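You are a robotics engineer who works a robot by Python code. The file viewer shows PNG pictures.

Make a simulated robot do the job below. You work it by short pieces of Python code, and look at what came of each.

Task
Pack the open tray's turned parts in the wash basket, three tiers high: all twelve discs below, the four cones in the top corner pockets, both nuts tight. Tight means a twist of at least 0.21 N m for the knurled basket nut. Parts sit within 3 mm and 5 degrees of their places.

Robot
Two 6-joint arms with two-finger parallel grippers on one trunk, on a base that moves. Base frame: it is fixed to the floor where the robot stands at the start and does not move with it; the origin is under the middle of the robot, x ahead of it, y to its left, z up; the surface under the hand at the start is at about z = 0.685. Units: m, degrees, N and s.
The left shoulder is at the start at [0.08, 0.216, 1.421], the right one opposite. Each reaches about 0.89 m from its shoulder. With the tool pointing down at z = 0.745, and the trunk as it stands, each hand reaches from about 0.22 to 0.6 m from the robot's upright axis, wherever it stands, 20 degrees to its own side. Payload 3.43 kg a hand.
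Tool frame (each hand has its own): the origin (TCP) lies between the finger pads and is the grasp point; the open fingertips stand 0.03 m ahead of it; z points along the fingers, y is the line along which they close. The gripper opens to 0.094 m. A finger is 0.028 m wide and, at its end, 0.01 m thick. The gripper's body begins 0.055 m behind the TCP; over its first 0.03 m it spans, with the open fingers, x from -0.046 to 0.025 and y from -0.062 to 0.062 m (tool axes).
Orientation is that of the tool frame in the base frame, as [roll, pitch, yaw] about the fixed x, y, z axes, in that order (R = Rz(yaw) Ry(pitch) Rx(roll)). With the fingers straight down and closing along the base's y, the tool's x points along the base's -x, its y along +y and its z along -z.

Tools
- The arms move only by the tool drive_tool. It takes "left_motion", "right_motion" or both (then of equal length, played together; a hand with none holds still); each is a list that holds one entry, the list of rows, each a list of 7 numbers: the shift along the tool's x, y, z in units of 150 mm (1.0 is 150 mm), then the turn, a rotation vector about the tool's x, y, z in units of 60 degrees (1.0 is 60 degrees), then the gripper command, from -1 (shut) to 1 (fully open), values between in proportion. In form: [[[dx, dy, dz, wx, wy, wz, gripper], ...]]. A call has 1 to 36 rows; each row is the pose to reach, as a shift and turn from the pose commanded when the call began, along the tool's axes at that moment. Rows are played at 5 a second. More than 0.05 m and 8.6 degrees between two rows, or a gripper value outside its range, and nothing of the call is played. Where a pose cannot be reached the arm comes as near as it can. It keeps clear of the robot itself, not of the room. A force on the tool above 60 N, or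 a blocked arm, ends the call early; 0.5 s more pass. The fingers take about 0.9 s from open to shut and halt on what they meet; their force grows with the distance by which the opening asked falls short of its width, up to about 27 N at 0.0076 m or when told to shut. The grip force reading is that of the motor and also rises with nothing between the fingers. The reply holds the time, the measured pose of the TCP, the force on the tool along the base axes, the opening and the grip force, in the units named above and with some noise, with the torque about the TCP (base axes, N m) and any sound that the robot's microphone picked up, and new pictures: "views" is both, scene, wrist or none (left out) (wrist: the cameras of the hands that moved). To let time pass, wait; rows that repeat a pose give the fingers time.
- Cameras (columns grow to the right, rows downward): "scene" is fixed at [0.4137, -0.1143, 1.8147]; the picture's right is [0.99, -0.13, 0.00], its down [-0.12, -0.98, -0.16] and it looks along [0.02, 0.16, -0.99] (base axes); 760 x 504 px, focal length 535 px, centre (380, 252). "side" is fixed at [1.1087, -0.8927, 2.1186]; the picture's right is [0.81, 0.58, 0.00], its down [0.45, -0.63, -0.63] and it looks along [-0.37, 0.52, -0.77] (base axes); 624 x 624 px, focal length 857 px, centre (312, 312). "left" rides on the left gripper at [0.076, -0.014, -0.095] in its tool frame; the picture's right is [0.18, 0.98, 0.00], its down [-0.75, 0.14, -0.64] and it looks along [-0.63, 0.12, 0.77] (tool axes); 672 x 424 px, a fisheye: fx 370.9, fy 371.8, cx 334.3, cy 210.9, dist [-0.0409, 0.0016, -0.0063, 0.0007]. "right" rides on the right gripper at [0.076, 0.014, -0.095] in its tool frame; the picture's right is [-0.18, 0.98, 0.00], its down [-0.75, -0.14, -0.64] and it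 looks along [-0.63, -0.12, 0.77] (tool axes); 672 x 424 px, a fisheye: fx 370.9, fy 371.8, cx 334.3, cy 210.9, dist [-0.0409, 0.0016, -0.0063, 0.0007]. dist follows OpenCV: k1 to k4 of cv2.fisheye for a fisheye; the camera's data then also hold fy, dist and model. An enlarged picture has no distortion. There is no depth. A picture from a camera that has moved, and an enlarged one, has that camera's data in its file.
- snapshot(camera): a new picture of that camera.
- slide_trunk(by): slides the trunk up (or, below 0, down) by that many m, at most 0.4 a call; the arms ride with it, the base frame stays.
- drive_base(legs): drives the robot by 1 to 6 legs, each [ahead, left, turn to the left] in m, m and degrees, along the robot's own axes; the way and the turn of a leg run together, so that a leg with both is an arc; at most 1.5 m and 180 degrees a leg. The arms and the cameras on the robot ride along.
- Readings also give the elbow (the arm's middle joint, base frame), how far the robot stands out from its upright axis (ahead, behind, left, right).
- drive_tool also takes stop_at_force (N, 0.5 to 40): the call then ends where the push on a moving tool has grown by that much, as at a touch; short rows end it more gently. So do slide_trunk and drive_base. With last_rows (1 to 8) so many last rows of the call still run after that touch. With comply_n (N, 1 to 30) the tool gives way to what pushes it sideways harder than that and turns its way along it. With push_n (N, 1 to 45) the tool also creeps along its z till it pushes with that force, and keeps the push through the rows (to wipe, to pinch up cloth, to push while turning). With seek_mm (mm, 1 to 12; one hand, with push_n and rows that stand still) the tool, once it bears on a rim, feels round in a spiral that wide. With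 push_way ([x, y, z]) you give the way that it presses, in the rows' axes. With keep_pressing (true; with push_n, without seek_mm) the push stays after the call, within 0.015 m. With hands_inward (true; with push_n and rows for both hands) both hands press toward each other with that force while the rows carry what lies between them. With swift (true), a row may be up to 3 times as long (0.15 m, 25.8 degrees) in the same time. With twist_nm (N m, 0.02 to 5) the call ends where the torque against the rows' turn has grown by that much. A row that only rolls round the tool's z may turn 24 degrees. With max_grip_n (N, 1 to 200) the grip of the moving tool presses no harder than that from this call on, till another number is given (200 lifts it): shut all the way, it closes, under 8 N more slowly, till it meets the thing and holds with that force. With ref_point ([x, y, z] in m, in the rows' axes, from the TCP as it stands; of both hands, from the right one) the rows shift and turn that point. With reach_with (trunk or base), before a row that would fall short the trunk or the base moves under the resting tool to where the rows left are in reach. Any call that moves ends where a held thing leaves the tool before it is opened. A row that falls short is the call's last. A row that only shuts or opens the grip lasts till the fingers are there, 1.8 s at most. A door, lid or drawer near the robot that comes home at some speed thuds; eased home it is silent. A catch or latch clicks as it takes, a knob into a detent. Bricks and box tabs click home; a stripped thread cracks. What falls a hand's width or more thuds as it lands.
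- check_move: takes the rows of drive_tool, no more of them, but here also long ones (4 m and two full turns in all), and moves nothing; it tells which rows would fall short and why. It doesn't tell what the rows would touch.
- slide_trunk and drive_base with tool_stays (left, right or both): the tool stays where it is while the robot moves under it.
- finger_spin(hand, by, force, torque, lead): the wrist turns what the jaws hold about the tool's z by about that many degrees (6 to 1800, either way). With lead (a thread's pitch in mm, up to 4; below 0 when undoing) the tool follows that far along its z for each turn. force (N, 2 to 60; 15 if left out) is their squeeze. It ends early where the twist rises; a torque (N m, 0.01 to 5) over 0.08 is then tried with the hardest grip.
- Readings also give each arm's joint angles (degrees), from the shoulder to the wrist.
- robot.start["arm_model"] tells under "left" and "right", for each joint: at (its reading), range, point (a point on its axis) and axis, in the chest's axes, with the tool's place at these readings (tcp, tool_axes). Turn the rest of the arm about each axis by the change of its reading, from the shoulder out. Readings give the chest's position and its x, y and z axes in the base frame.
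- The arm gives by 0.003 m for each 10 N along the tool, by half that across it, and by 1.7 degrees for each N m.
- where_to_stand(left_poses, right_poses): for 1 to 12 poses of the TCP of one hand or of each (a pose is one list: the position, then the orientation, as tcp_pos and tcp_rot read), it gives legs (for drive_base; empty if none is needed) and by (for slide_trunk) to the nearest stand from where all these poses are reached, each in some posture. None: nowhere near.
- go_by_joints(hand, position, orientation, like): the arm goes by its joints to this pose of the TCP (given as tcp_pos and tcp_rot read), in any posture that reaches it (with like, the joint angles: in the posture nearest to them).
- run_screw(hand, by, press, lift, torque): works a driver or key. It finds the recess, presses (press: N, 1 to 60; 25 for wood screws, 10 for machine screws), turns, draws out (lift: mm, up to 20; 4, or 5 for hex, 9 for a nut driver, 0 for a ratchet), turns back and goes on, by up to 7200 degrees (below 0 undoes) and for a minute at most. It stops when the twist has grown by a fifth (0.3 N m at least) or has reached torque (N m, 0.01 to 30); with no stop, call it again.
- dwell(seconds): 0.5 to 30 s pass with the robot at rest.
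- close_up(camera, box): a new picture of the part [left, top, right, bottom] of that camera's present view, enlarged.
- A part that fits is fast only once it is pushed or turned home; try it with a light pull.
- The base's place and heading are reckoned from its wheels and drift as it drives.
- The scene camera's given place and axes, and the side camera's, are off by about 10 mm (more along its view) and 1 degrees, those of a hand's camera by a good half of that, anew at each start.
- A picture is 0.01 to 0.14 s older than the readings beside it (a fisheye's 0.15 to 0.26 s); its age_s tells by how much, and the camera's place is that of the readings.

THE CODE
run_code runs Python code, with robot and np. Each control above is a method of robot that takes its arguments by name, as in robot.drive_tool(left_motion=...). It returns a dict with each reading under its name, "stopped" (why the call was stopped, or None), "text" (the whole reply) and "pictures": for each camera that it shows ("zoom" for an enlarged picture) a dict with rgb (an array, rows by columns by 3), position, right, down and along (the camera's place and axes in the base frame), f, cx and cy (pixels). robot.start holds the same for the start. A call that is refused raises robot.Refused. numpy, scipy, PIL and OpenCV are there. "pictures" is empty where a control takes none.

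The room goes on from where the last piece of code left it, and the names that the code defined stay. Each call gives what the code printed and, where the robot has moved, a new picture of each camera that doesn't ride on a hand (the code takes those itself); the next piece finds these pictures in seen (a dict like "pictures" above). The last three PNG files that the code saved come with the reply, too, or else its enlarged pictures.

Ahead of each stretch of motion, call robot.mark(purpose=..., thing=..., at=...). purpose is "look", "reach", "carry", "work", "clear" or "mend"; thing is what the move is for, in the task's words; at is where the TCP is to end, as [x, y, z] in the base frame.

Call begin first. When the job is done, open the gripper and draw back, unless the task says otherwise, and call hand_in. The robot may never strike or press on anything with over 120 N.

Request:
begin()

```text
The code runs in /workdir/runs/start0.
time: 0.0
left_tcp_pos: [0.4717, 0.3187, 0.961]
left_tcp_rot: [180.0, -0.1, -180.0]
left_force: [0.3, -0.3, 0.5]
left_ft_torque: [-0.04, 0.02, 0.01]
left_width: 0.0941
left_grip_force: 0.1
left_joint angles: [14.9, 10.1, 0.0, 103.8, 0.0, -113.9, -14.9]
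left_elbow: [0.1774, 0.2413, 1.0686]
right_tcp_pos: [0.5446, -0.0191, 0.9611]
right_tcp_rot: [180.0, 0.0, 180.0]
right_force: [0.1, -0.2, -0.7]
right_ft_torque: [0.0, -0.02, -0.04]
right_width: 0.0942
right_grip_force: 0.1
right_joint angles: [-23.0, 25.6, 0.0, 81.1, 0.0, -106.7, 23.0]
right_elbow: [0.2535, -0.1417, 1.1123]
trunk travel left (down, up): [-0.753, 0.087]
robot x, y, heading: [-0.0037, -0.0025, -0.0]
stands out: [0.595, 0.332, 0.382, 0.307]
chest position: [0.001, -0.0002, 1.4212]
chest axes: [[1.0, 0.0, -0.0002], [0.0, 1.0, -0.0001], [0.0002, 0.0001, 1.0]]
at 0 s; pictures: scene, side
```

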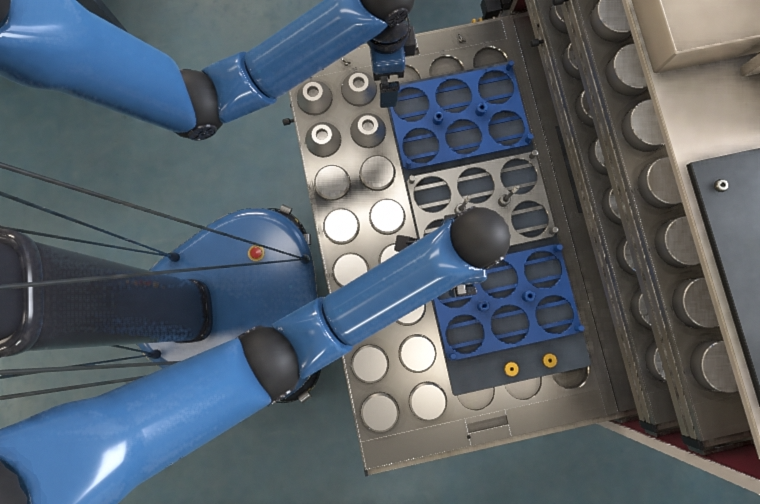

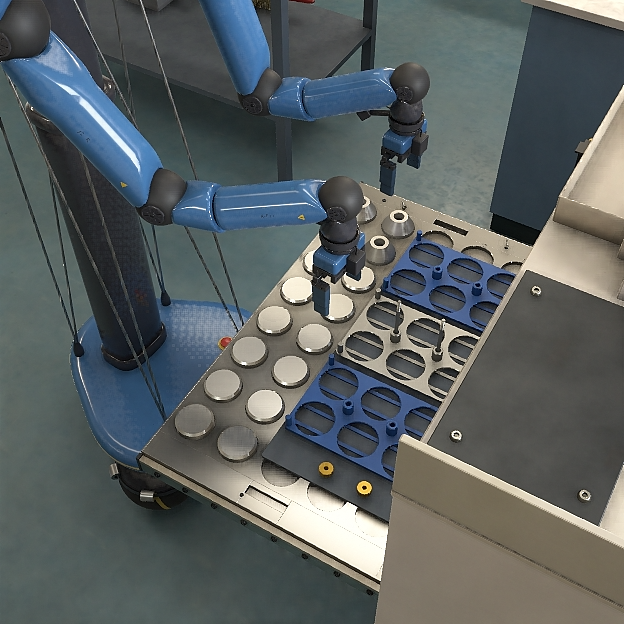

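```python
import json
print({k:v for k,v in robot.start.items() if k not in('pictures','text')})
from PIL import Image
def save(p,name):
    Image.fromarray(p['rgb']).save(name)
for k,p in robot.start['pictures'].items():
    print(k,{a:b for a,b in p.items() if a!='rgb'})
r=robot.close_up(camera='scene',box=[380,40,600,250]); z1=r['pictures']['zoom']; save(z1,'a.png'); print(r['text']); print({a:b for a,b in z1.items() if a!='rgb'}, z1['rgb'].shape)
r=robot.close_up(camera='scene',box=[400,220,620,430]); z2=r['pictures']['zoom']; save(z2,'b.png')
r=robot.close_up(camera='side',box=[300,220,530,450]); z3=r['pictures']['zoom']; save(z3,'c.png')
```

```text
{'stopped': None, 'time': 0.0, 'left_tcp_pos': [0.4717, 0.3187, 0.961], 'left_tcp_rot': [180.0, -0.1, -180.0], 'left_force': [0.3, -0.3, 0.5], 'left_ft_torque': [-0.04, 0.02, 0.01], 'left_width': 0.0941, 'left_grip_force': 0.1, 'left_joint angles': [14.9, 10.1, 0.0, 103.8, 0.0, -113.9, -14.9], 'left_elbow': [0.1774, 0.2413, 1.0686], 'right_tcp_pos': [0.5446, -0.0191, 0.9611], 'right_tcp_rot': [180.0, 0.0, 180.0], 'right_force': [0.1, -0.2, -0.7], 'right_ft_torque': [0.0, -0.02, -0.04], 'right_width': 0.0942, 'right_grip_force': 0.1, 'right_joint angles': [-23.0, 25.6, 0.0, 81.1, 0.0, -106.7, 23.0], 'right_elbow': [0.2535, -0.1417, 1.1123], 'trunk travel left (down, up)': [-0.753, 0.087], 'robot x, y, heading': [-0.0037, -0.0025, -0.0], 'stands out': [0.595, 0.332, 0.382, 0.307], 'chest position': [0.001, -0.0002, 1.4212], 'chest axes': [[1.0, 0.0, -0.0002], [0.0, 1.0, -0.0001], [0.0002, 0.0001, 1.0]], 'arm_model': {'left': {'at': [14.85, 10.12, 0.0, 103.82, 0.0, -113.94, -14.85], 'range': [[-107.0, 107.0], [-66.0, 124.0], [0.0, 0.0], [2.0, 147.0], [-164.0, 164.0], [-115.0, 115.0], [-172.0, 172.0]], 'point': [[0.0796, 0.2155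, 0.1021], [0.0797, 0.2155, 0.0002], [0.0982, 0.2204, -0.1068], [0.1765, 0.2412, -0.35], [0.2808, 0.2689, -0.3426], [0.4716, 0.3195, -0.2549], [0.4716, 0.3195, -0.3249]], 'axis': [[-0.0002, -0.0001, 1.0], [0.2564, -0.9666, 0.0], [0.0, 0.0, 0.0], [0.2564, -0.9666, 0.0], [-0.8833, -0.2343, -0.4061], [0.2564, -0.9666, 0.0], [-0.0003, -0.0001, 1.0]], 'slides': [False, False, False, False, False, False, False], 'tcp': [0.4716, 0.3195, -0.4599], 'tool_axes': [[-1.0, 0.0, -0.0003], [0.0, 1.0, 0.0001], [0.0003, 0.0001, -1.0]]}, 'right': {'at': [-23.02, 25.59, 0.0, 81.08, 0.0, -106.67, 23.02], 'range': [[-107.0, 107.0], [-66.0, 124.0], [0.0, 0.0], [2.0, 147.0], [-164.0, 164.0], [-115.0, 115.0], [-172.0, 172.0]], 'point': [[0.0796, -0.2157, 0.1021], [0.0797, -0.2157, 0.0002], [0.1229, -0.1974, -0.0978], [0.2545, -0.1414, -0.3106], [0.3539, -0.0992, -0.3169], [0.5443, -0.0183, -0.2549], [0.5443, -0.0183, -0.3249]], 'axis': [[0.0002, 0.0001, -1.0], [0.391, -0.9204, 0.0], [0.0, 0.0, 0.0], [0.391, -0.9204, 0.0], [0.8816, 0.3746, 0.2871], [0.391, -0.9204, 0.0001], [0.0002, 0.0, -1.0]], 'slides': [False, False, False, False, False, False, False], 'tcp': [0.5443, -0.0183, -0.4599], 'tool_axes': [[-1.0, 0.0, -0.0002], [0.0, 1.0, 0.0], [0.0002, 0.0, -1.0]]}}}
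scene {'position': array([ 0.4137, -0.1143,  1.8147]), 'right': array([ 0.9921, -0.1252,  0.    ]), 'down': array([-0.1237, -0.9795, -0.1591]), 'along': array([ 0.0199,  0.1578, -0.9873]), 'f': 535.4, 'cx': 380.0, 'cy': 252.0, 'age_s': 0.039}
right {'position': array([ 0.4671, -0.0037,  1.0554]), 'right': array([1.848e-01, 9.828e-01, 1.000e-04]), 'down': array([ 0.7529, -0.1417,  0.6428]), 'along': array([ 0.6317, -0.1187, -0.7661]), 'f': 370.9, 'cx': 334.3, 'cy': 210.9, 'fy': 371.8, 'dist': array([-0.0409,  0.0016, -0.0063,  0.0007]), 'model': 'fisheye', 'age_s': 0.185}
left {'position': array([0.3955, 0.3058, 1.0561]), 'right': array([-0.1836,  0.983 , -0.0016]), 'down': array([0.7533, 0.1418, 0.6421]), 'along': array([ 0.6315,  0.1167, -0.7665]), 'f': 370.9, 'cx': 334.3, 'cy': 210.9, 'fy': 371.8, 'dist': array([-0.0409,  0.0016, -0.0063,  0.0007]), 'model': 'fisheye', 'age_s': 0.199}
side {'position': array([ 1.1087, -0.8927,  2.1186]), 'right': array([0.8131, 0.5821, 0.    ]), 'down': array([ 0.4504, -0.6293, -0.6333]), 'along': array([-0.3686,  0.515 , -0.7739]), 'f': 857.2, 'cx': 312.0, 'cy': 312.0, 'age_s': 0.053}
2.40 times; it has an f, cx and cy of its own
{'position': array([ 0.4137, -0.1143,  1.8147]), 'right': array([ 0.9921, -0.1252,  0.    ]), 'down': array([-0.1237, -0.9795, -0.1591]), 'along': array([ 0.0199,  0.1578, -0.9873]), 'f': 1284.9, 'cx': 116.0, 'cy': 508.8, 'age_s': 0.039} (504, 760, 3)
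at 0 s; pictures: a.png, b.png, c.png
```

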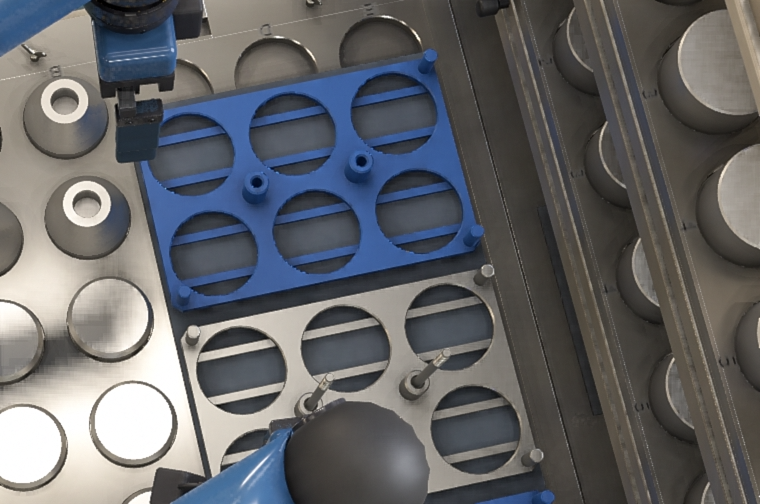

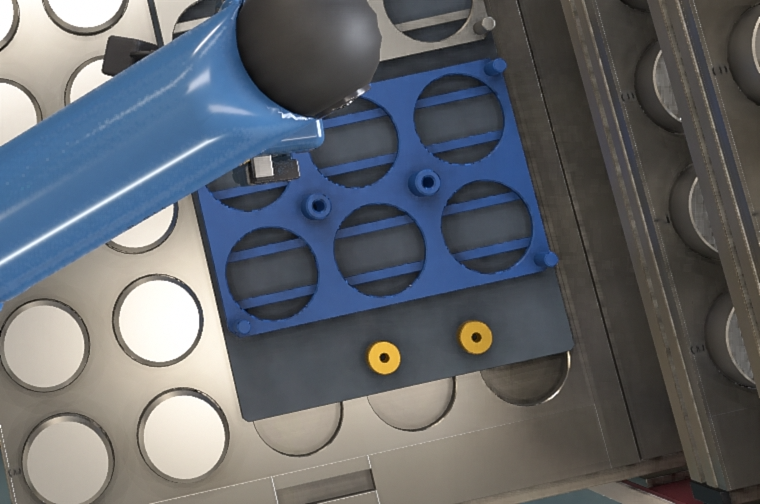

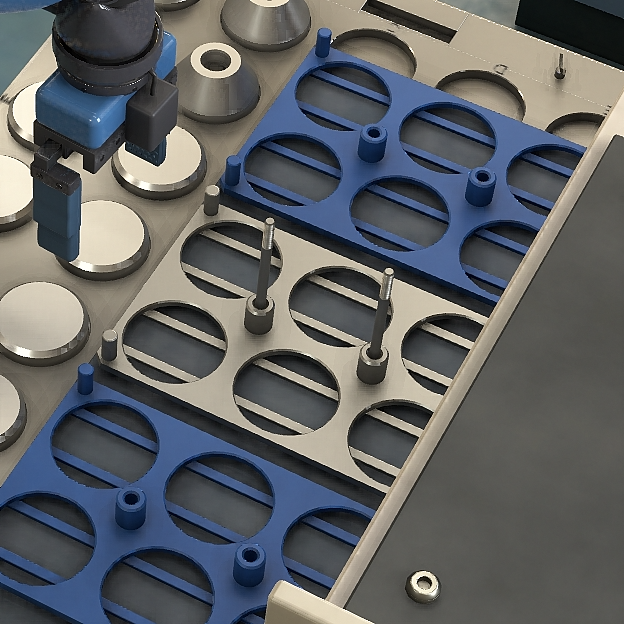

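```python
r=robot.snapshot(camera='left'); pl0=r['pictures']['left']; save(pl0,'a.png')
r=robot.snapshot(camera='right'); pr0=r['pictures']['right']; save(pr0,'b.png')
r=robot.close_up(camera='scene',box=[260,50,480,260]); z4=r['pictures']['zoom']; save(z4,'c.png')
```

```text
at 0 s; pictures: a.png, b.png, c.png
```

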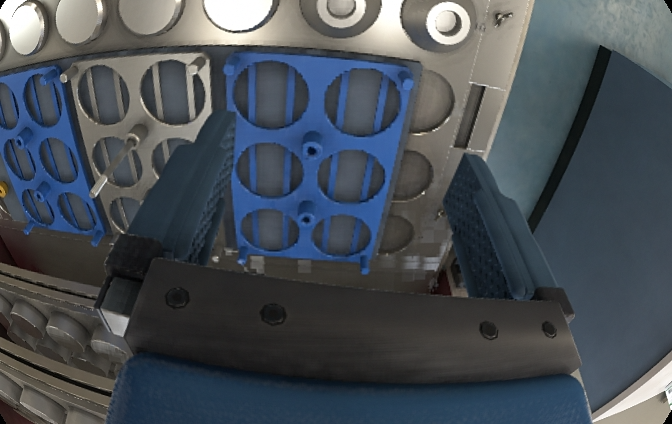

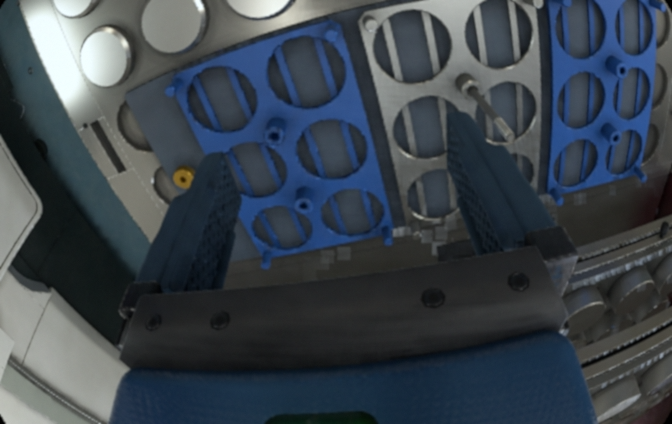

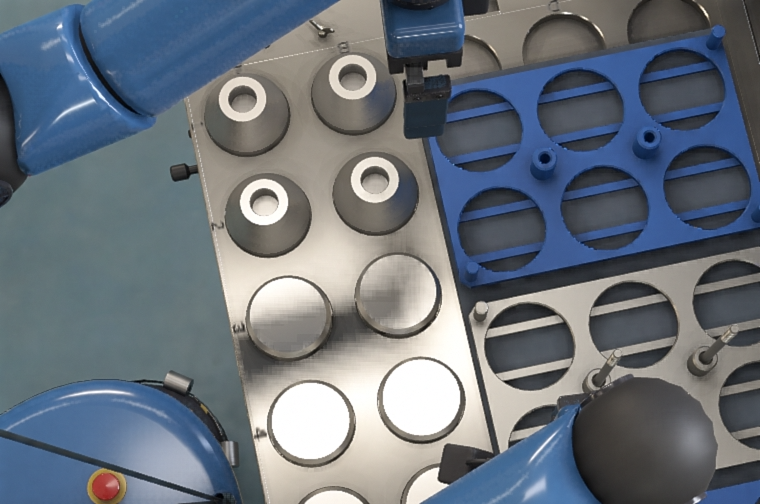

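```python
def cu(cam,box,name):
    r=robot.close_up(camera=cam,box=box); p=r['pictures']['zoom']; save(p,name); return p
s1=cu('side',[335,285,455,405],'a.png')
s2=cu('side',[335,180,445,290],'b.png')
s3=cu('side',[270,385,400,515],'c.png')
```

```text
at 0 s; pictures: a.png, b.png, c.png
```

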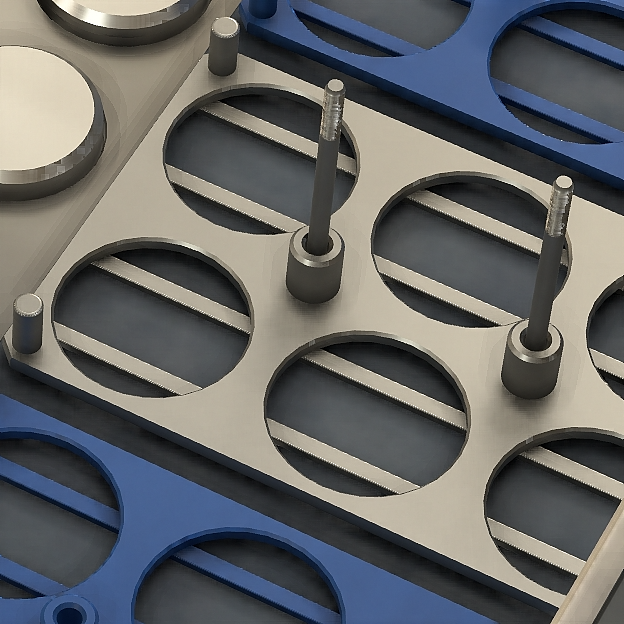

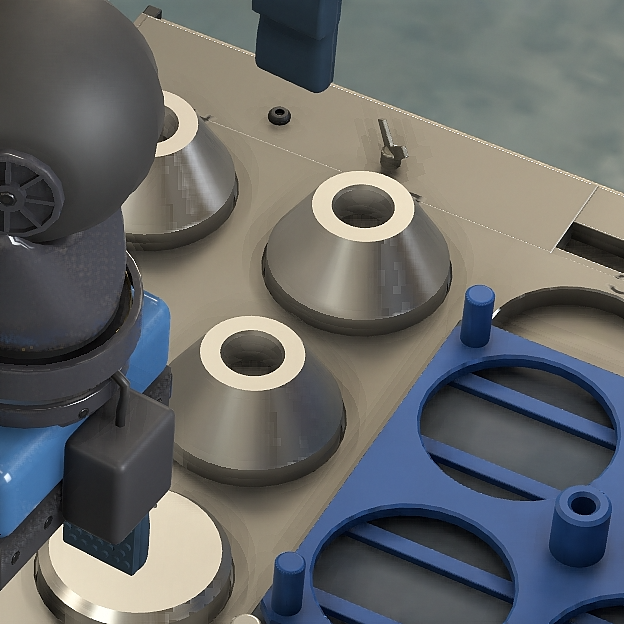

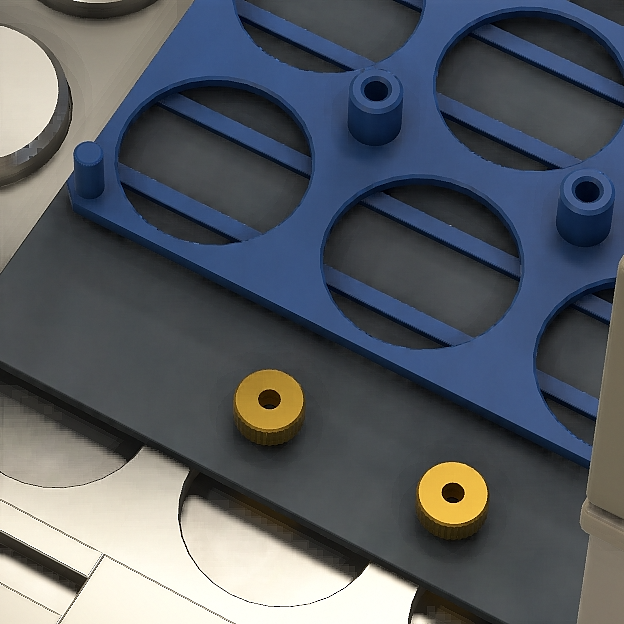

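```python
s4=cu('side',[165,330,305,470],'a.png')
s5=cu('side',[230,220,380,370],'b.png')
s6=cu('scene',[320,230,500,440],'c.png')
```

```text
at 0 s; pictures: a.png, b.png, c.png
```

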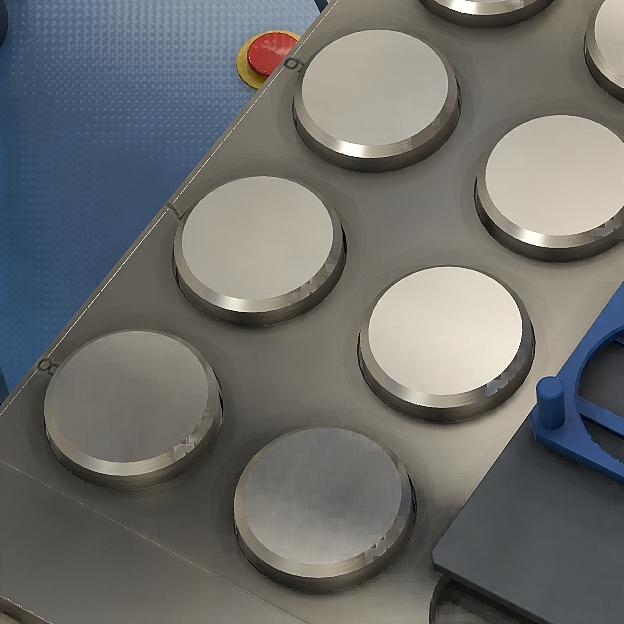

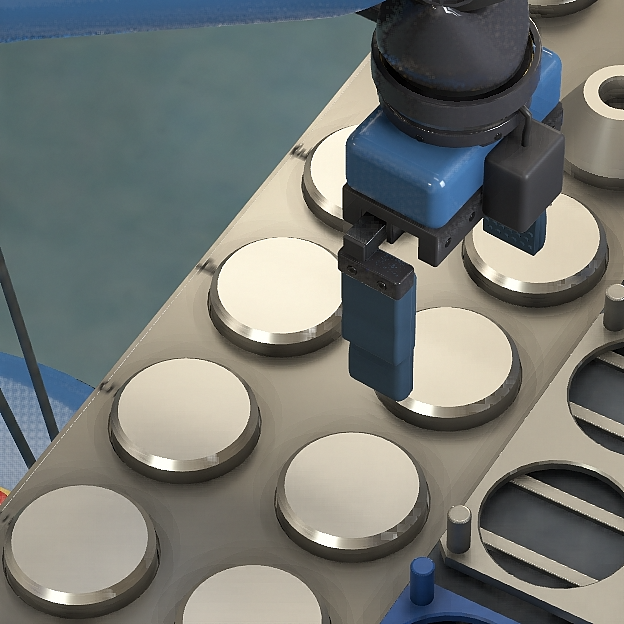

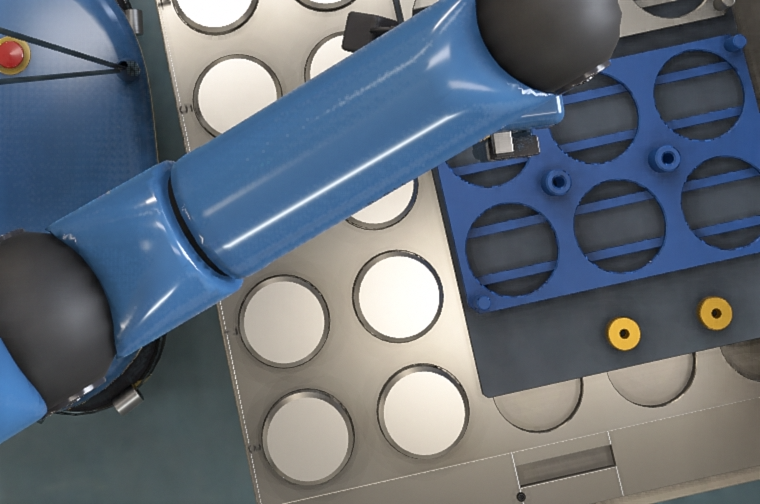

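```python
import cv2
from scipy.spatial.transform import Rotation as Rot
from scipy.optimize import least_squares
def Rc(c): return np.array([c['right'],c['down'],c['along']]).T
def ray(c,u,v):
    if c.get('model')=='fisheye':
        K=np.array([[c['f'],0,c['cx']],[0,c['fy'],c['cy']],[0,0,1]])
        x=(u-c['cx'])/c['f']; y=(v-c['cy'])/c['fy']; td=np.hypot(x,y); k=c['dist']; t=td
        for _ in range(20):
            t=td/(1+k[0]*t**2+k[1]*t**4+k[2]*t**6+k[3]*t**8)
        d=np.array([np.sin(t)*x/max(td,1e-9),np.sin(t)*y/max(td,1e-9),np.cos(t)])
    else:
        d=np.array([(u-c['cx'])/c['f'],(v-c['cy'])/c.get('fy',c['f']),1.]); d/=np.linalg.norm(d)
    return Rc(c)@d
def proj(c,P):
    P=np.atleast_2d(P); q=(P-c['position'])@Rc(c)
    if c.get('model')=='fisheye':
        r=np.hypot(q[:,0],q[:,1]); t=np.arctan2(r,q[:,2]); k=c['dist']
        td=t*(1+k[0]*t**2+k[1]*t**4+k[2]*t**6+k[3]*t**8)
        return np.c_[c['cx']+c['f']*td*q[:,0]/r, c['cy']+c['fy']*td*q[:,1]/r]
    return np.c_[c['cx']+c['f']*q[:,0]/q[:,2], c['cy']+c.get('fy',c['f'])*q[:,1]/q[:,2]]
def onz(c,u,v,z):
    d=ray(c,u,v); return c['position']+d*(z-c['position'][2])/d[2]
def tri(obs):
    A=np.zeros((3,3));b=np.zeros(3)
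    for c,u,v in obs:
        d=ray(c,u,v); M=np.eye(3)-np.outer(d,d); A+=M; b+=M@c['position']
    P=np.linalg.solve(A,b)
    return P,[np.linalg.norm(np.cross(P-c['position'],ray(c,u,v))) for c,u,v in obs]
np.set_printoptions(precision=4,suppress=True,linewidth=160)
print('rod1 top',tri([(z1,327,378),(s1,334,85)]))
print('rod2 top',tri([(z1,446,354),(s1,563,182)]))
print('post',tri([(z1,193,332),(s1,224,25)]))
print('nut1',tri([(z2,384,358),(s3,269,399)]))
print('nut2',tri([(z2,476,337),(s3,453,492)]))
print('sleeveR1',tri([(z2,317,207),(s3,376,91)]))
print('sleeveR2',tri([(z2,427,182),(s3,587,191)]))
print('cone',tri([(z4,352,77),(s2,363,205)]))
print('cone',tri([(z4,374,178),(s2,252,352)]))
print('disc8a',tri([(s6,308,438),(s4,133,396)]))
print('disc8b',tri([(s6,423,412),(s4,325,496)]))
print('sleeveL1',tri([(z1,256,183),(s2,583,503)]))
h1=cu('left',[220,30,430,200],'a.png'); print({a:b for a,b in h1.items() if a!='rgb'},h1['rgb'].shape)
h2=cu('left',[290,0,500,100],'b.png')
h3=cu('right',[340,0,560,200],'c.png')
```

```text
rod1 top (array([0.6108, 0.1256, 0.7933]), [np.float64(0.01202777008931415), np.float64(0.012027669739204527)])
rod2 top (array([0.7088, 0.1317, 0.7988]), [np.float64(0.012151557344230842), np.float64(0.012151466858192454)])
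post (array([0.5167, 0.2072, 0.689 ]), [np.float64(0.013761932946303575), np.float64(0.013761819212786295)])
nut1 (array([ 0.6711, -0.2187,  0.6723]), [np.float64(0.009904851970077663), np.float64(0.009904836426433397)])
nut2 (array([ 0.7529, -0.2109,  0.6743]), [np.float64(0.009940590811070576), np.float64(0.009940562294283346)])
sleeveR1 (array([ 0.6301, -0.083 ,  0.6894]), [np.float64(0.010248743887387493), np.float64(0.010248702570480474)])
sleeveR2 (array([ 0.7275, -0.0742,  0.6928]), [np.float64(0.01081909634815093), np.float64(0.010819035483360159)])
cone (array([0.4265, 0.4453, 0.6782]), [np.float64(0.016868201790701712), np.float64(0.01686815794378604)])
cone (array([0.4349, 0.3451, 0.6768]), [np.float64(0.016133514989306274), np.float64(0.01613342095049564)])
disc8a (array([ 0.3874, -0.273 ,  0.6514]), [np.float64(0.00918298334724723), np.float64(0.009183112060496493)])
disc8b (array([ 0.4904, -0.2636,  0.6532]), [np.float64(0.009052991345349502), np.float64(0.009053096477403997)])
sleeveL1 (array([0.5926, 0.3377, 0.6929]), [np.float64(0.014959407205166596), np.float64(0.014959325421767812)])
{'position': array([0.3955, 0.3058, 1.0561]), 'right': array([-0.1836,  0.983 , -0.0016]), 'down': array([0.7533, 0.1418, 0.6421]), 'along': array([ 0.6315,  0.1167, -0.7665]), 'f': 1040.2, 'cx': 367.9, 'cy': 641.6, 'age_s': 0.199} (672, 672, 3)
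at 0 s; pictures: a.png, b.png, c.png
```

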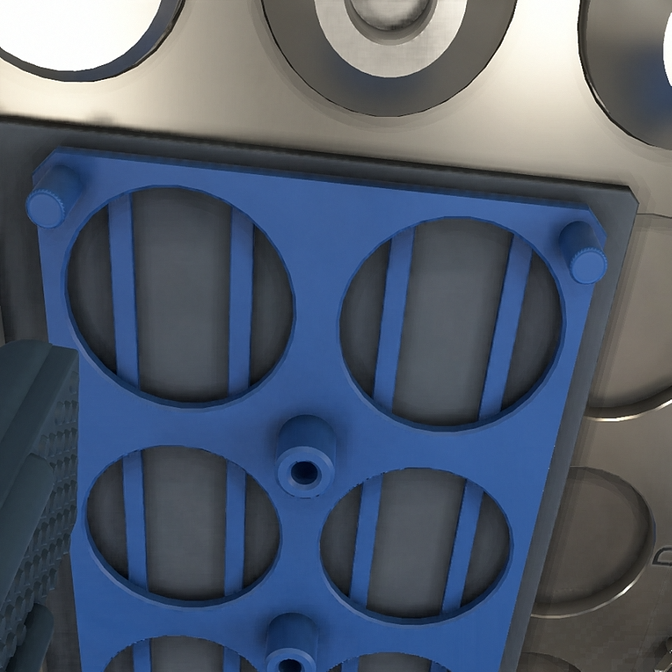

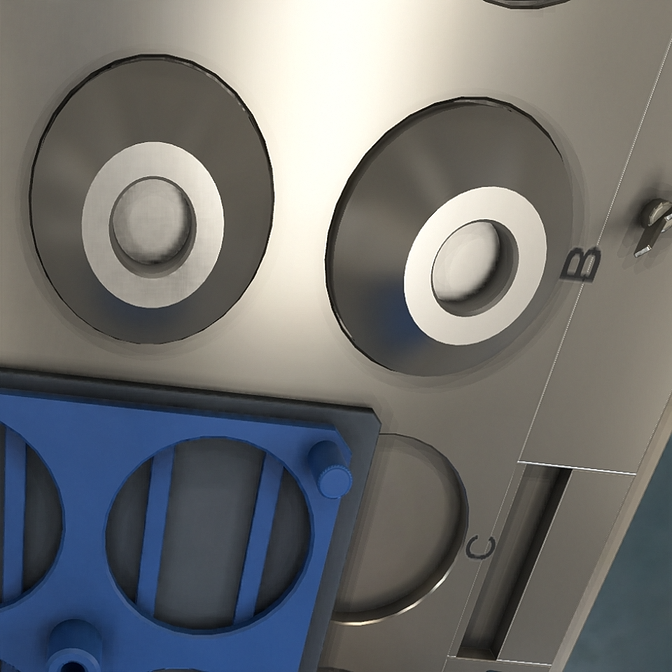

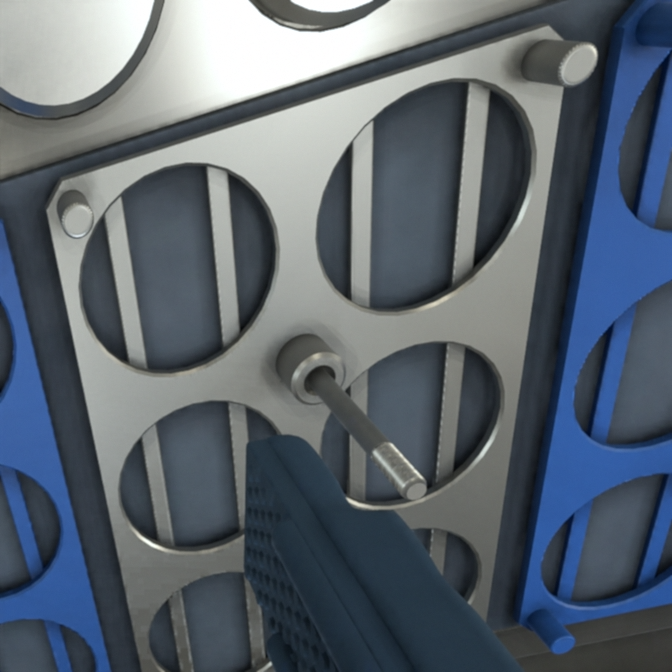

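```python
h4=cu('right',[150,10,400,280],'a.png')
h5=cu('left',[0,40,230,250],'b.png')
h6=cu('left',[220,140,420,290],'c.png')
```

```text
at 0 s; pictures: a.png, b.png, c.png
```

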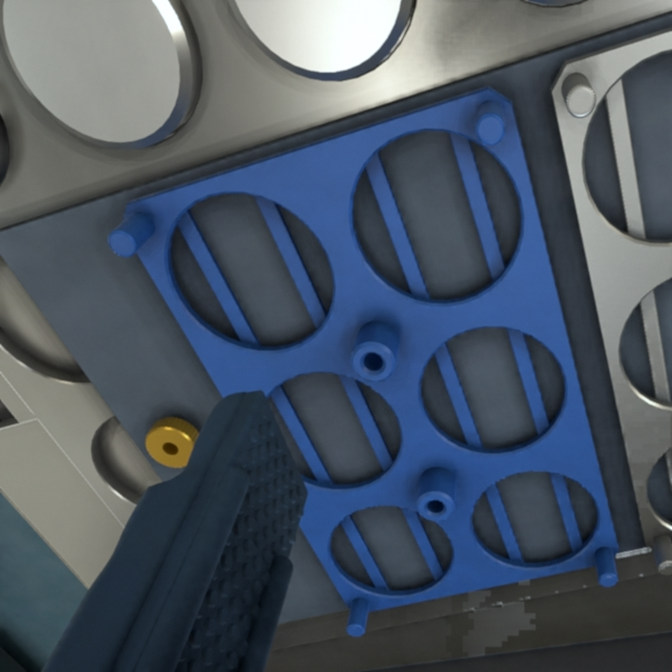

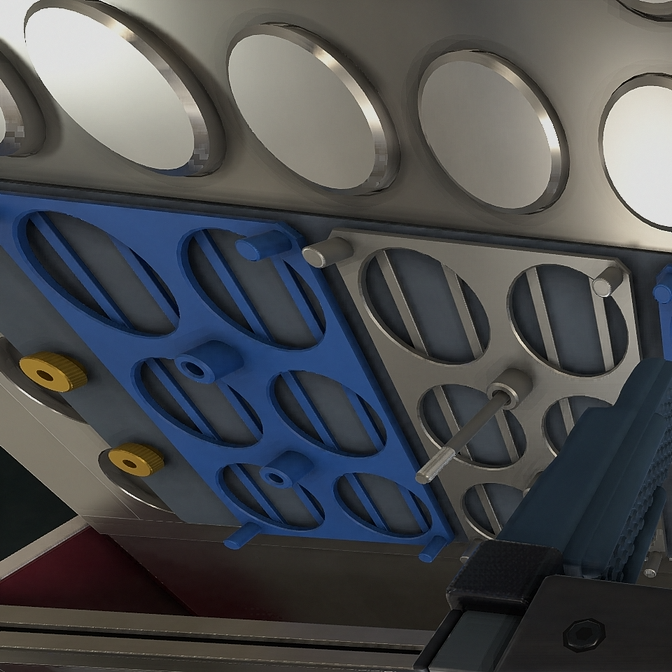

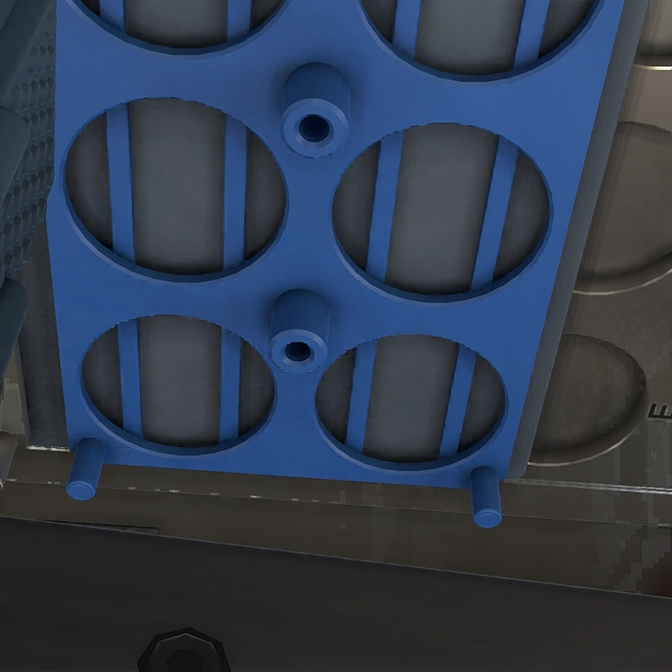

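```python
f1=cu('left',[90,90,290,320],'a.png')
f2=cu('left',[410,130,600,340],'b.png')
h7=cu('right',[540,0,672,200],'c.png')
```

```text
at 0 s; pictures: a.png, b.png, c.png
```

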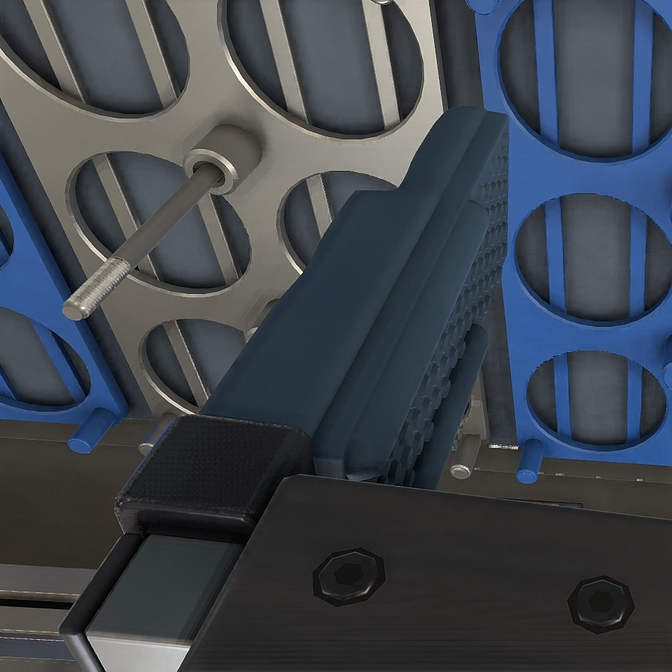

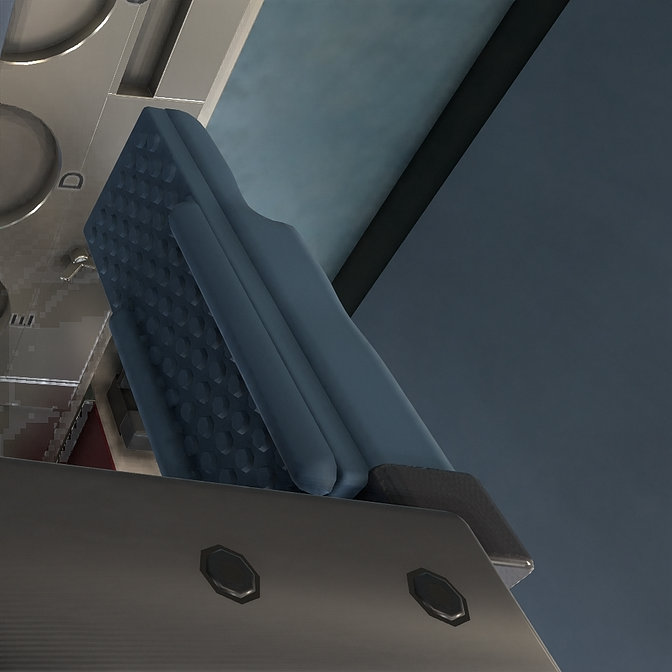

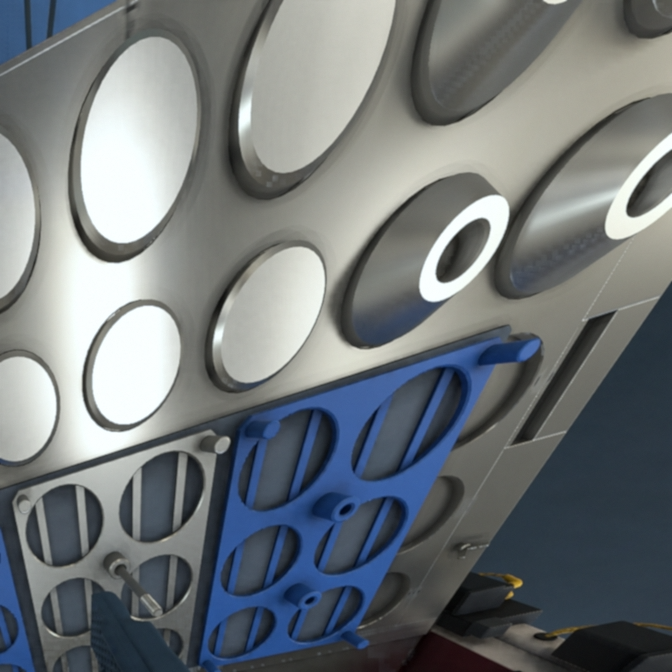

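```python
OBS=[]
def add(cam,c,**kw):
    cc={k:v for k,v in c.items() if k!='rgb'}
    for k,(u,v) in kw.items(): OBS.append((cam,cc,k,u,v))
add('scene',z1,rod1=(327,378),rod2=(446,354),Snl=(193,332),Sfl=(488,271),Sfr=(537,455),SL1=(256,183),SL2=(361,161),Lnr=(185,293),Lfl=(430,55),Lfr=(477,231))
add('scene',z2,nut1=(384,358),nut2=(476,337),SR1=(317,207),SR2=(427,182),Rnr=(243,327),Rfr=(550,259),Rfl=(498,66),Sfr=(488,24))
add('scene',z4,B1=(352,77),B2=(374,178),A1=(243,99),A2=(264,201))
add('scene',s6,A8=(308,438),B8=(423,412))
add('side',z3,SL1=(374,131),SL2=(482,174),Lnl=(324,33),Lnr=(233,160),SR1=(130,498),SR2=(250,554),Rnl=(85,370))
add('side',s1,rod1=(334,85),rod2=(563,182),Snl=(224,25),Snr=(28,305))
add('side',s2,B1=(363,205),B2=(252,352),Lnl=(480,295),Lnr=(289,562),SL1=(583,503))
add('side',s3,nut1=(269,399),nut2=(453,492),SR1=(376,91),SR2=(587,191),Rnr=(88,153))
add('side',s4,A8=(133,396),B8=(325,496))
add('left',h1,Lnr=(45,208),Lnl=(588,265),SL1=(304,473))
add('left',h2,B2=(152,224),B1=(475,265),Lnl=(336,483))
add('left',h5,nut1=(47,376),nut2=(130,462),SR1=(193,369),SR2=(275,477),Rnl=(247,249),Snr=(313,256),Snl=(602,286),rod1=(423,477),Rfr=(231,544),Rfl=(426,557))
add('left',h6,SL1=(314,127),SL2=(298,351),Lfr=(80,490),Lfl=(487,519))
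add('left',f1,rod1=(73,312),Lfr=(526,476),Sfl=(460,471))
add('right',h3,Snr=(77,220),Snl=(578,63),rod1=(415,490),Lfr=(563,642))
add('right',h4,Rnr=(122,243),Rnl=(490,128),Snr=(580,102),SR1=(373,361),SR2=(435,506),nut1=(170,448),Rfr=(356,631),Rfl=(609,581))
add('right',h7,B2=(464,248),SL1=(343,509),SL2=(310,600))
def corr(c,x):
    R=Rc(c); c2=dict(c); c2['position']=c['position']+R@x[:3]; R2=R@Rot.from_rotvec(x[3:6]).as_matrix()
    c2['right'],c2['down'],c2['along']=R2.T; return c2
CAMS=['scene','side','left','right']
names=sorted({o[2] for o in OBS})
P0={}
for n in names:
    ob=[(o[1],o[3],o[4]) for o in OBS if o[2]==n]
    P0[n]=tri(ob)[0] if len({o[0] for o in OBS if o[2]==n})>1 else onz(*ob[0],0.69)
same=[['rod1','rod2'],['Snl','Sfl','Sfr','Snr'],['SL1','SL2','SR1','SR2'],['Lnl','Lnr','Lfl','Lfr','Rnl','Rnr','Rfl','Rfr'],['A1','A2','B1','B2'],['nut1','nut2'],['A8','B8']]
def res(x):
    C={k:x[6*i:6*i+6] for i,k in enumerate(CAMS)}; P={n:x[24+3*i:27+3*i] for i,n in enumerate(names)}
    r=[]
    for cam,c,n,u,v in OBS: r+=list((proj(corr(c,C[cam]),P[n])[0]-[u,v])/1.0)
    for k in CAMS:
        s=1 if k in('scene','side') else .55
        r+=list(C[k][:3]/(np.array([.007,.007,.012])*s))+list(C[k][3:]/(np.radians(.7)*s))
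    for g in same:
        z=np.array([P[n][2] for n in g]); r+=list((z-z.mean())/0.0005)
    return np.array(r)
x0=np.r_[np.zeros(24),np.concatenate([P0[n] for n in names])]
sol=least_squares(res,x0,x_scale=1e-3)
CAL={k:sol.x[6*i:6*i+6] for i,k in enumerate(CAMS)}; PT={n:sol.x[24+3*i:27+3*i] for i,n in enumerate(names)}
for k in CAMS: print(k,CAL[k][:3]*1000,np.degrees(CAL[k][3:]))
for n in names: print(n,PT[n])
rr=sol.fun[:2*len(OBS)].reshape(-1,2); print('rms',rr.std()); print([(o[0],o[2],r) for o,r in zip(OBS,rr) if np.abs(r).max()>1.5])
d=lambda a,b:np.linalg.norm(PT[a]-PT[b])
print(d('rod1','rod2'),d('SL1','SL2'),d('SR1','SR2'),d('Snl','Sfl'),d('Snl','Snr'),d('B1','B2'),d('A8','B8'),d('B1','B8')/7)
```

```text
scene [-1.6189 -5.8    -2.0215] [-1.2054 -0.0003  0.0831]
side [ 6.8756  6.072  -0.8997] [ 0.8361 -0.0568  0.8417]
left [-2.3786 -1.2964  0.0131] [-0.3037  0.0116 -0.0834]
right [ 0.4323 -0.4957 -6.7434] [0.0848 0.1403 0.5055]
A1 [0.3329 0.4075 0.7243]
A2 [0.3409 0.3105 0.7243]
A8 [ 0.3903 -0.2785  0.7016]
B1 [0.4325 0.4153 0.7242]
B2 [0.44   0.3174 0.7245]
B8 [ 0.4906 -0.2703  0.7013]
Lfl [0.7647 0.4148 0.7292]
Lfr [0.7784 0.2472 0.7291]
Lnl [0.5015 0.3932 0.7289]
Lnr [0.5151 0.225  0.729 ]
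Rfl [0.7993 0.0054 0.7291]
Rfr [ 0.8133 -0.1626  0.7293]
Rnl [ 0.535  -0.017   0.7289]
Rnr [ 0.5492 -0.1849  0.7291]
SL1 [0.5925 0.3162 0.7284]
SL2 [0.687  0.3243 0.7286]
SR1 [ 0.6267 -0.0942  0.7284]
SR2 [ 0.7219 -0.0862  0.7283]
Sfl [0.7821 0.2101 0.7288]
Sfr [0.7966 0.0422 0.7289]
Snl [0.5178 0.1883 0.7291]
Snr [0.5323 0.0199 0.729 ]
nut1 [ 0.6659 -0.2268  0.7103]
nut2 [ 0.7458 -0.2201  0.7102]
rod1 [0.61   0.1114 0.8251]
rod2 [0.7056 0.1188 0.8251]
rms 0.646067819587705
[('scene', 'B2', array([-0.1075,  1.8944])), ('left', 'Lnl', array([-1.3783, -1.5846])), ('right', 'Rfl', array([-0.439 , -1.6033])), ('right', 'SL1', array([2.1499, 0.0638]))]
0.09580832062689261 0.09491316246404045 0.09547406313725292 0.26519319859272955 0.16905741806490435 0.09819435839910694 0.10064589252969232 0.09835455612444055
at 0 s; pictures: none, as the robot has not moved
```

```python
from scipy.ndimage import map_coordinates, gaussian_filter
def CC(cam,c): return corr(c,CAL[cam])
def circ(p,r,a): return np.c_[p[0]+r*np.cos(a),p[1]+r*np.sin(a),np.full(len(a),p[2])]
def edges(c,p,r,w=6,n=90,amin=0,amax=360,sig=0.8,pol=0,thr=4):
    if '_g' not in c: c['_g']=gaussian_filter(c['rgb'].astype(float),(sig,sig,0))
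    g=c['_g']; a=np.radians(np.linspace(amin,amax,n,endpoint=False))
    u=proj(c,circ(p,r,a)); u2=proj(c,circ(p,r,a+1e-3)); t=u2-u; t/=np.linalg.norm(t,axis=1)[:,None]; nn=np.c_[t[:,1],-t[:,0]]
    uo=proj(c,circ(p,r*1.01,a)); nn*=np.sign(np.sum((uo-u)*nn,1))[:,None]
    s=np.arange(-w,w+.01,.25); out=[]
    H,W=g.shape[:2]
    for i in range(n):
        q=u[i]+s[:,None]*nn[i]
        if q.min()<2 or q[:,0].max()>W-3 or q[:,1].max()>H-3: continue
        v=np.stack([map_coordinates(g[...,k],[q[:,1],q[:,0]],order=1) for k in range(3)],1)
        d=(v[4:]-v[:-4])
        m=np.linalg.norm(d,axis=1)/1.73 if pol==0 else pol*d.mean(1)
        j=np.argmax(m)
        if m[j]<thr or j==0 or j==len(m)-1: continue
        lo=max(j-4,0);hi=min(j+5,len(m)); ww=np.clip(m[lo:hi]-0.6*m[j],0,None); sj=(s[2:-2][lo:hi]*ww).sum()/ww.sum()
        out.append(np.r_[a[i],u[i]+sj*nn[i]+0.0,nn[i],m[j]])
    return np.array(out).reshape(-1,6)
def cres(c,p,r,E):
    return np.sum((proj(c,circ(p,r,E[:,0]))-E[:,1:3])*E[:,3:5],1)
def fitc(cs,p,r,fix=(),ws=(8,4,2.5),**kw):
    x=np.r_[p,r].astype(float); free=[i for i in range(4) if 'xyzr'[i] not in fix]
    for w in ws:
        Es=[edges(c,x[:3],x[3],w=w,**kw) for c in cs]
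        def f(y):
            xx=x.copy(); xx[free]=y
            return np.concatenate([cres(c,xx[:3],xx[3],E) for c,E in zip(cs,Es) if len(E)])
        s=least_squares(f,x[free],loss='cauchy',f_scale=0.6,x_scale=1e-3); x[free]=s.x
    return x,np.median(np.abs(s.fun)),len(s.fun)
def overlay(c,circs,name,pts=(),crop=None,scale=1):
    im=c['rgb'].copy()
    if scale!=1: im=cv2.resize(im,None,fx=scale,fy=scale,interpolation=cv2.INTER_CUBIC)
    for k,(p,r) in enumerate(circs):
        u=(proj(c,circ(p,r,np.linspace(0,2*np.pi,120)))+.5)*scale-.5
        col=[(255,0,0),(0,255,0),(255,255,0),(255,0,255),(0,255,255)][k%5]
        for q in u:
            if abs(q).max()<5000: cv2.circle(im,(int(round(q[0])),int(round(q[1]))),0,col,-1)
    for P in pts:
        q=(proj(c,P)[0]+.5)*scale-.5
        if abs(q).max()<5000: cv2.drawMarker(im,(int(round(q[0])),int(round(q[1]))),(255,0,0),cv2.MARKER_CROSS,9,1)
    if crop: im=im[int(crop[1]*scale):int(crop[3]*scale),int(crop[0]*scale):int(crop[2]*scale)]
    Image.fromarray(im).save(name)
Z={n:CC(k,globals()[n]) for k,ns in dict(scene='z1 z2 z4 s6',side='z3 s1 s2 s3 s4 s5',left='h1 h2 h5 h6 f1 f2',right='h3 h4 h7').items() for n in ns.split()}
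ex=PT['Sfl']-PT['Snl']+PT['Sfr']-PT['Snr']; th=np.arctan2(ex[1],ex[0]); print(np.degrees(th))
EX=np.array([np.cos(th),np.sin(th),0]); EY=np.array([-np.sin(th),np.cos(th),0])
cS=(PT['rod1']+PT['rod2'])/2; cL=(PT['SL1']+PT['SL2'])/2; cR=(PT['SR1']+PT['SR2'])/2
for nm,c0,ims in(('S',cS,'z1 s1 h3 h5'),('L',cL,'z1 z3 h1 h6'),('R',cR,'z2 s3 h4 h5')):
  for i in(-1,0,1):
    for j in(-1,1):
        p=c0+EX*i*.0954+EY*j*.0477; p[2]=0.703
        x,e,n=fitc([Z[k] for k in ims.split()],p,0.041)
        print(nm,i,j,x,round(e,2),n, ((x[:3]-c0)@EX).round(4),((x[:3]-c0)@EY).round(4))
print('disc top',fitc([Z['s4'],Z['s6']],PT['B8'],0.034))
print('disc top',fitc([Z['s4'],Z['s6']],PT['A8'],0.034))
print('cone top',fitc([Z['s2'],Z['h2'],Z['z4']],PT['B1'],0.021))
print('cone top',fitc([Z['s2'],Z['h2'],Z['z4']],PT['B2'],0.021))
print('nut top',fitc([Z['s3'],Z['z2'],Z['h5'],Z['h4']],PT['nut1'],0.014))
print('nut top',fitc([Z['s3'],Z['z2'],Z['h5']],PT['nut2'],0.014))
```

```text
4.764950381645128
S -1 -1 [0.5658 0.0594 0.7034 0.0399] 0.51 264 -0.0963 -0.0479
S -1 1 [0.5582 0.1548 0.703  0.0399] 0.38 316 -0.096 0.0478
S 0 -1 [0.6613 0.0672 0.7029 0.0397] 0.26 221 -0.0005 -0.048
S 0 1 [0.6525 0.1625 0.7043 0.0399] 0.41 254 -0.0013 0.0477
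S 1 -1 [0.7556 0.0757 0.7039 0.0397] 0.33 223 0.0941 -0.0473
S 1 1 [0.7475 0.1704 0.7041 0.0396] 0.44 150 0.094 0.0476
L -1 -1 [0.5488 0.2648 0.7037 0.0398] 0.4 284 -0.0952 -0.0477
L -1 1 [0.5409 0.3596 0.7036 0.0397] 0.47 280 -0.0952 0.0474
L 0 -1 [0.6441 0.2726 0.7032 0.0396] 0.43 350 0.0004 -0.0479
L 0 1 [0.6354 0.3673 0.7042 0.0394] 0.47 350 -0.0004 0.0472
L 1 -1 [0.7383 0.2805 0.704  0.0395] 0.31 260 0.0949 -0.0478
L 1 1 [0.7301 0.3752 0.7041 0.0394] 0.31 249 0.0946 0.0472
R -1 -1 [ 0.5832 -0.1455  0.7036  0.0396] 0.53 343 -0.0954 -0.0475
R -1 1 [ 0.5754 -0.0504  0.7035  0.0396] 0.42 241 -0.0953 0.0479
R 0 -1 [ 0.6784 -0.1379  0.7033  0.0396] 0.39 315 0.0001 -0.0478
R 0 1 [ 0.6705 -0.0427  0.7031  0.0396] 0.36 320 0.0001 0.0477
R 1 -1 [ 0.7726 -0.1292  0.7042  0.0395] 0.31 285 0.0947 -0.047
R 1 1 [ 0.7649 -0.0342  0.704   0.0395] 0.26 270 0.0949 0.0483
disc top (array([ 0.4898, -0.2711,  0.7023,  0.0341]), np.float64(0.3802919048687404), 166)
disc top (array([ 0.3897, -0.2796,  0.7032,  0.0341]), np.float64(0.41880380815515306), 160)
cone top (array([0.4333, 0.4152, 0.7244, 0.021 ]), np.float64(0.39308792993306313), 270)
cone top (array([0.441 , 0.3174, 0.7242, 0.021 ]), np.float64(0.3342570881139676), 270)
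nut top (array([ 0.6657, -0.227 ,  0.7109,  0.0131]), np.float64(0.30615719551323844), 326)
nut top (array([ 0.7459, -0.2205,  0.7106,  0.0131]), np.float64(0.3179815976939523), 266)
at 0 s; pictures: none, as the robot has not moved
```

```python
d1=CC('side',cu('side',[210,415,275,480],'a.png'))
B8=np.array([0.4898,-0.2711,0.7023])
x,e,n=fitc([d1],B8,0.034,fix='z'); print(x,e,n); B8=x[:3]
def dz(p,d): return np.array(p)+[0,0,d]
overlay(d1,[(B8,x[3]),(dz(B8,-.005),.038),(dz(B8,-.012),.038),(dz(B8,-.012),.039)],'a.png',scale=1.5)
d2=CC('side',cu('side',[370,195,430,255],'b.png'))
B1=np.array([0.4333,0.4152,0.7243]); x,e,n=fitc([d2],B1,0.021,fix='z'); print(x,e,n); B1=x[:3]
overlay(d2,[(B1,x[3]),(dz(B1,-.027),.038),(dz(B1,-.034),.038),(dz(B1,-.034),.039)],'b.png',scale=1.5)
d3=CC('side',cu('side',[370,290,430,350],'c.png'))
overlay(d3,[(PT['rod1'],.004),(np.r_[PT['rod1'][:2],.729],.011),(np.r_[PT['rod1'][:2],.7036],.011)],'c.png',scale=1.5)
```

```text
[ 0.4898 -0.2712  0.7023  0.0341] 0.29394734026412583 71
[0.4332 0.4149 0.7243 0.0211] 0.226639932821947 90
at 0 s; pictures: a.png, b.png, c.png
```

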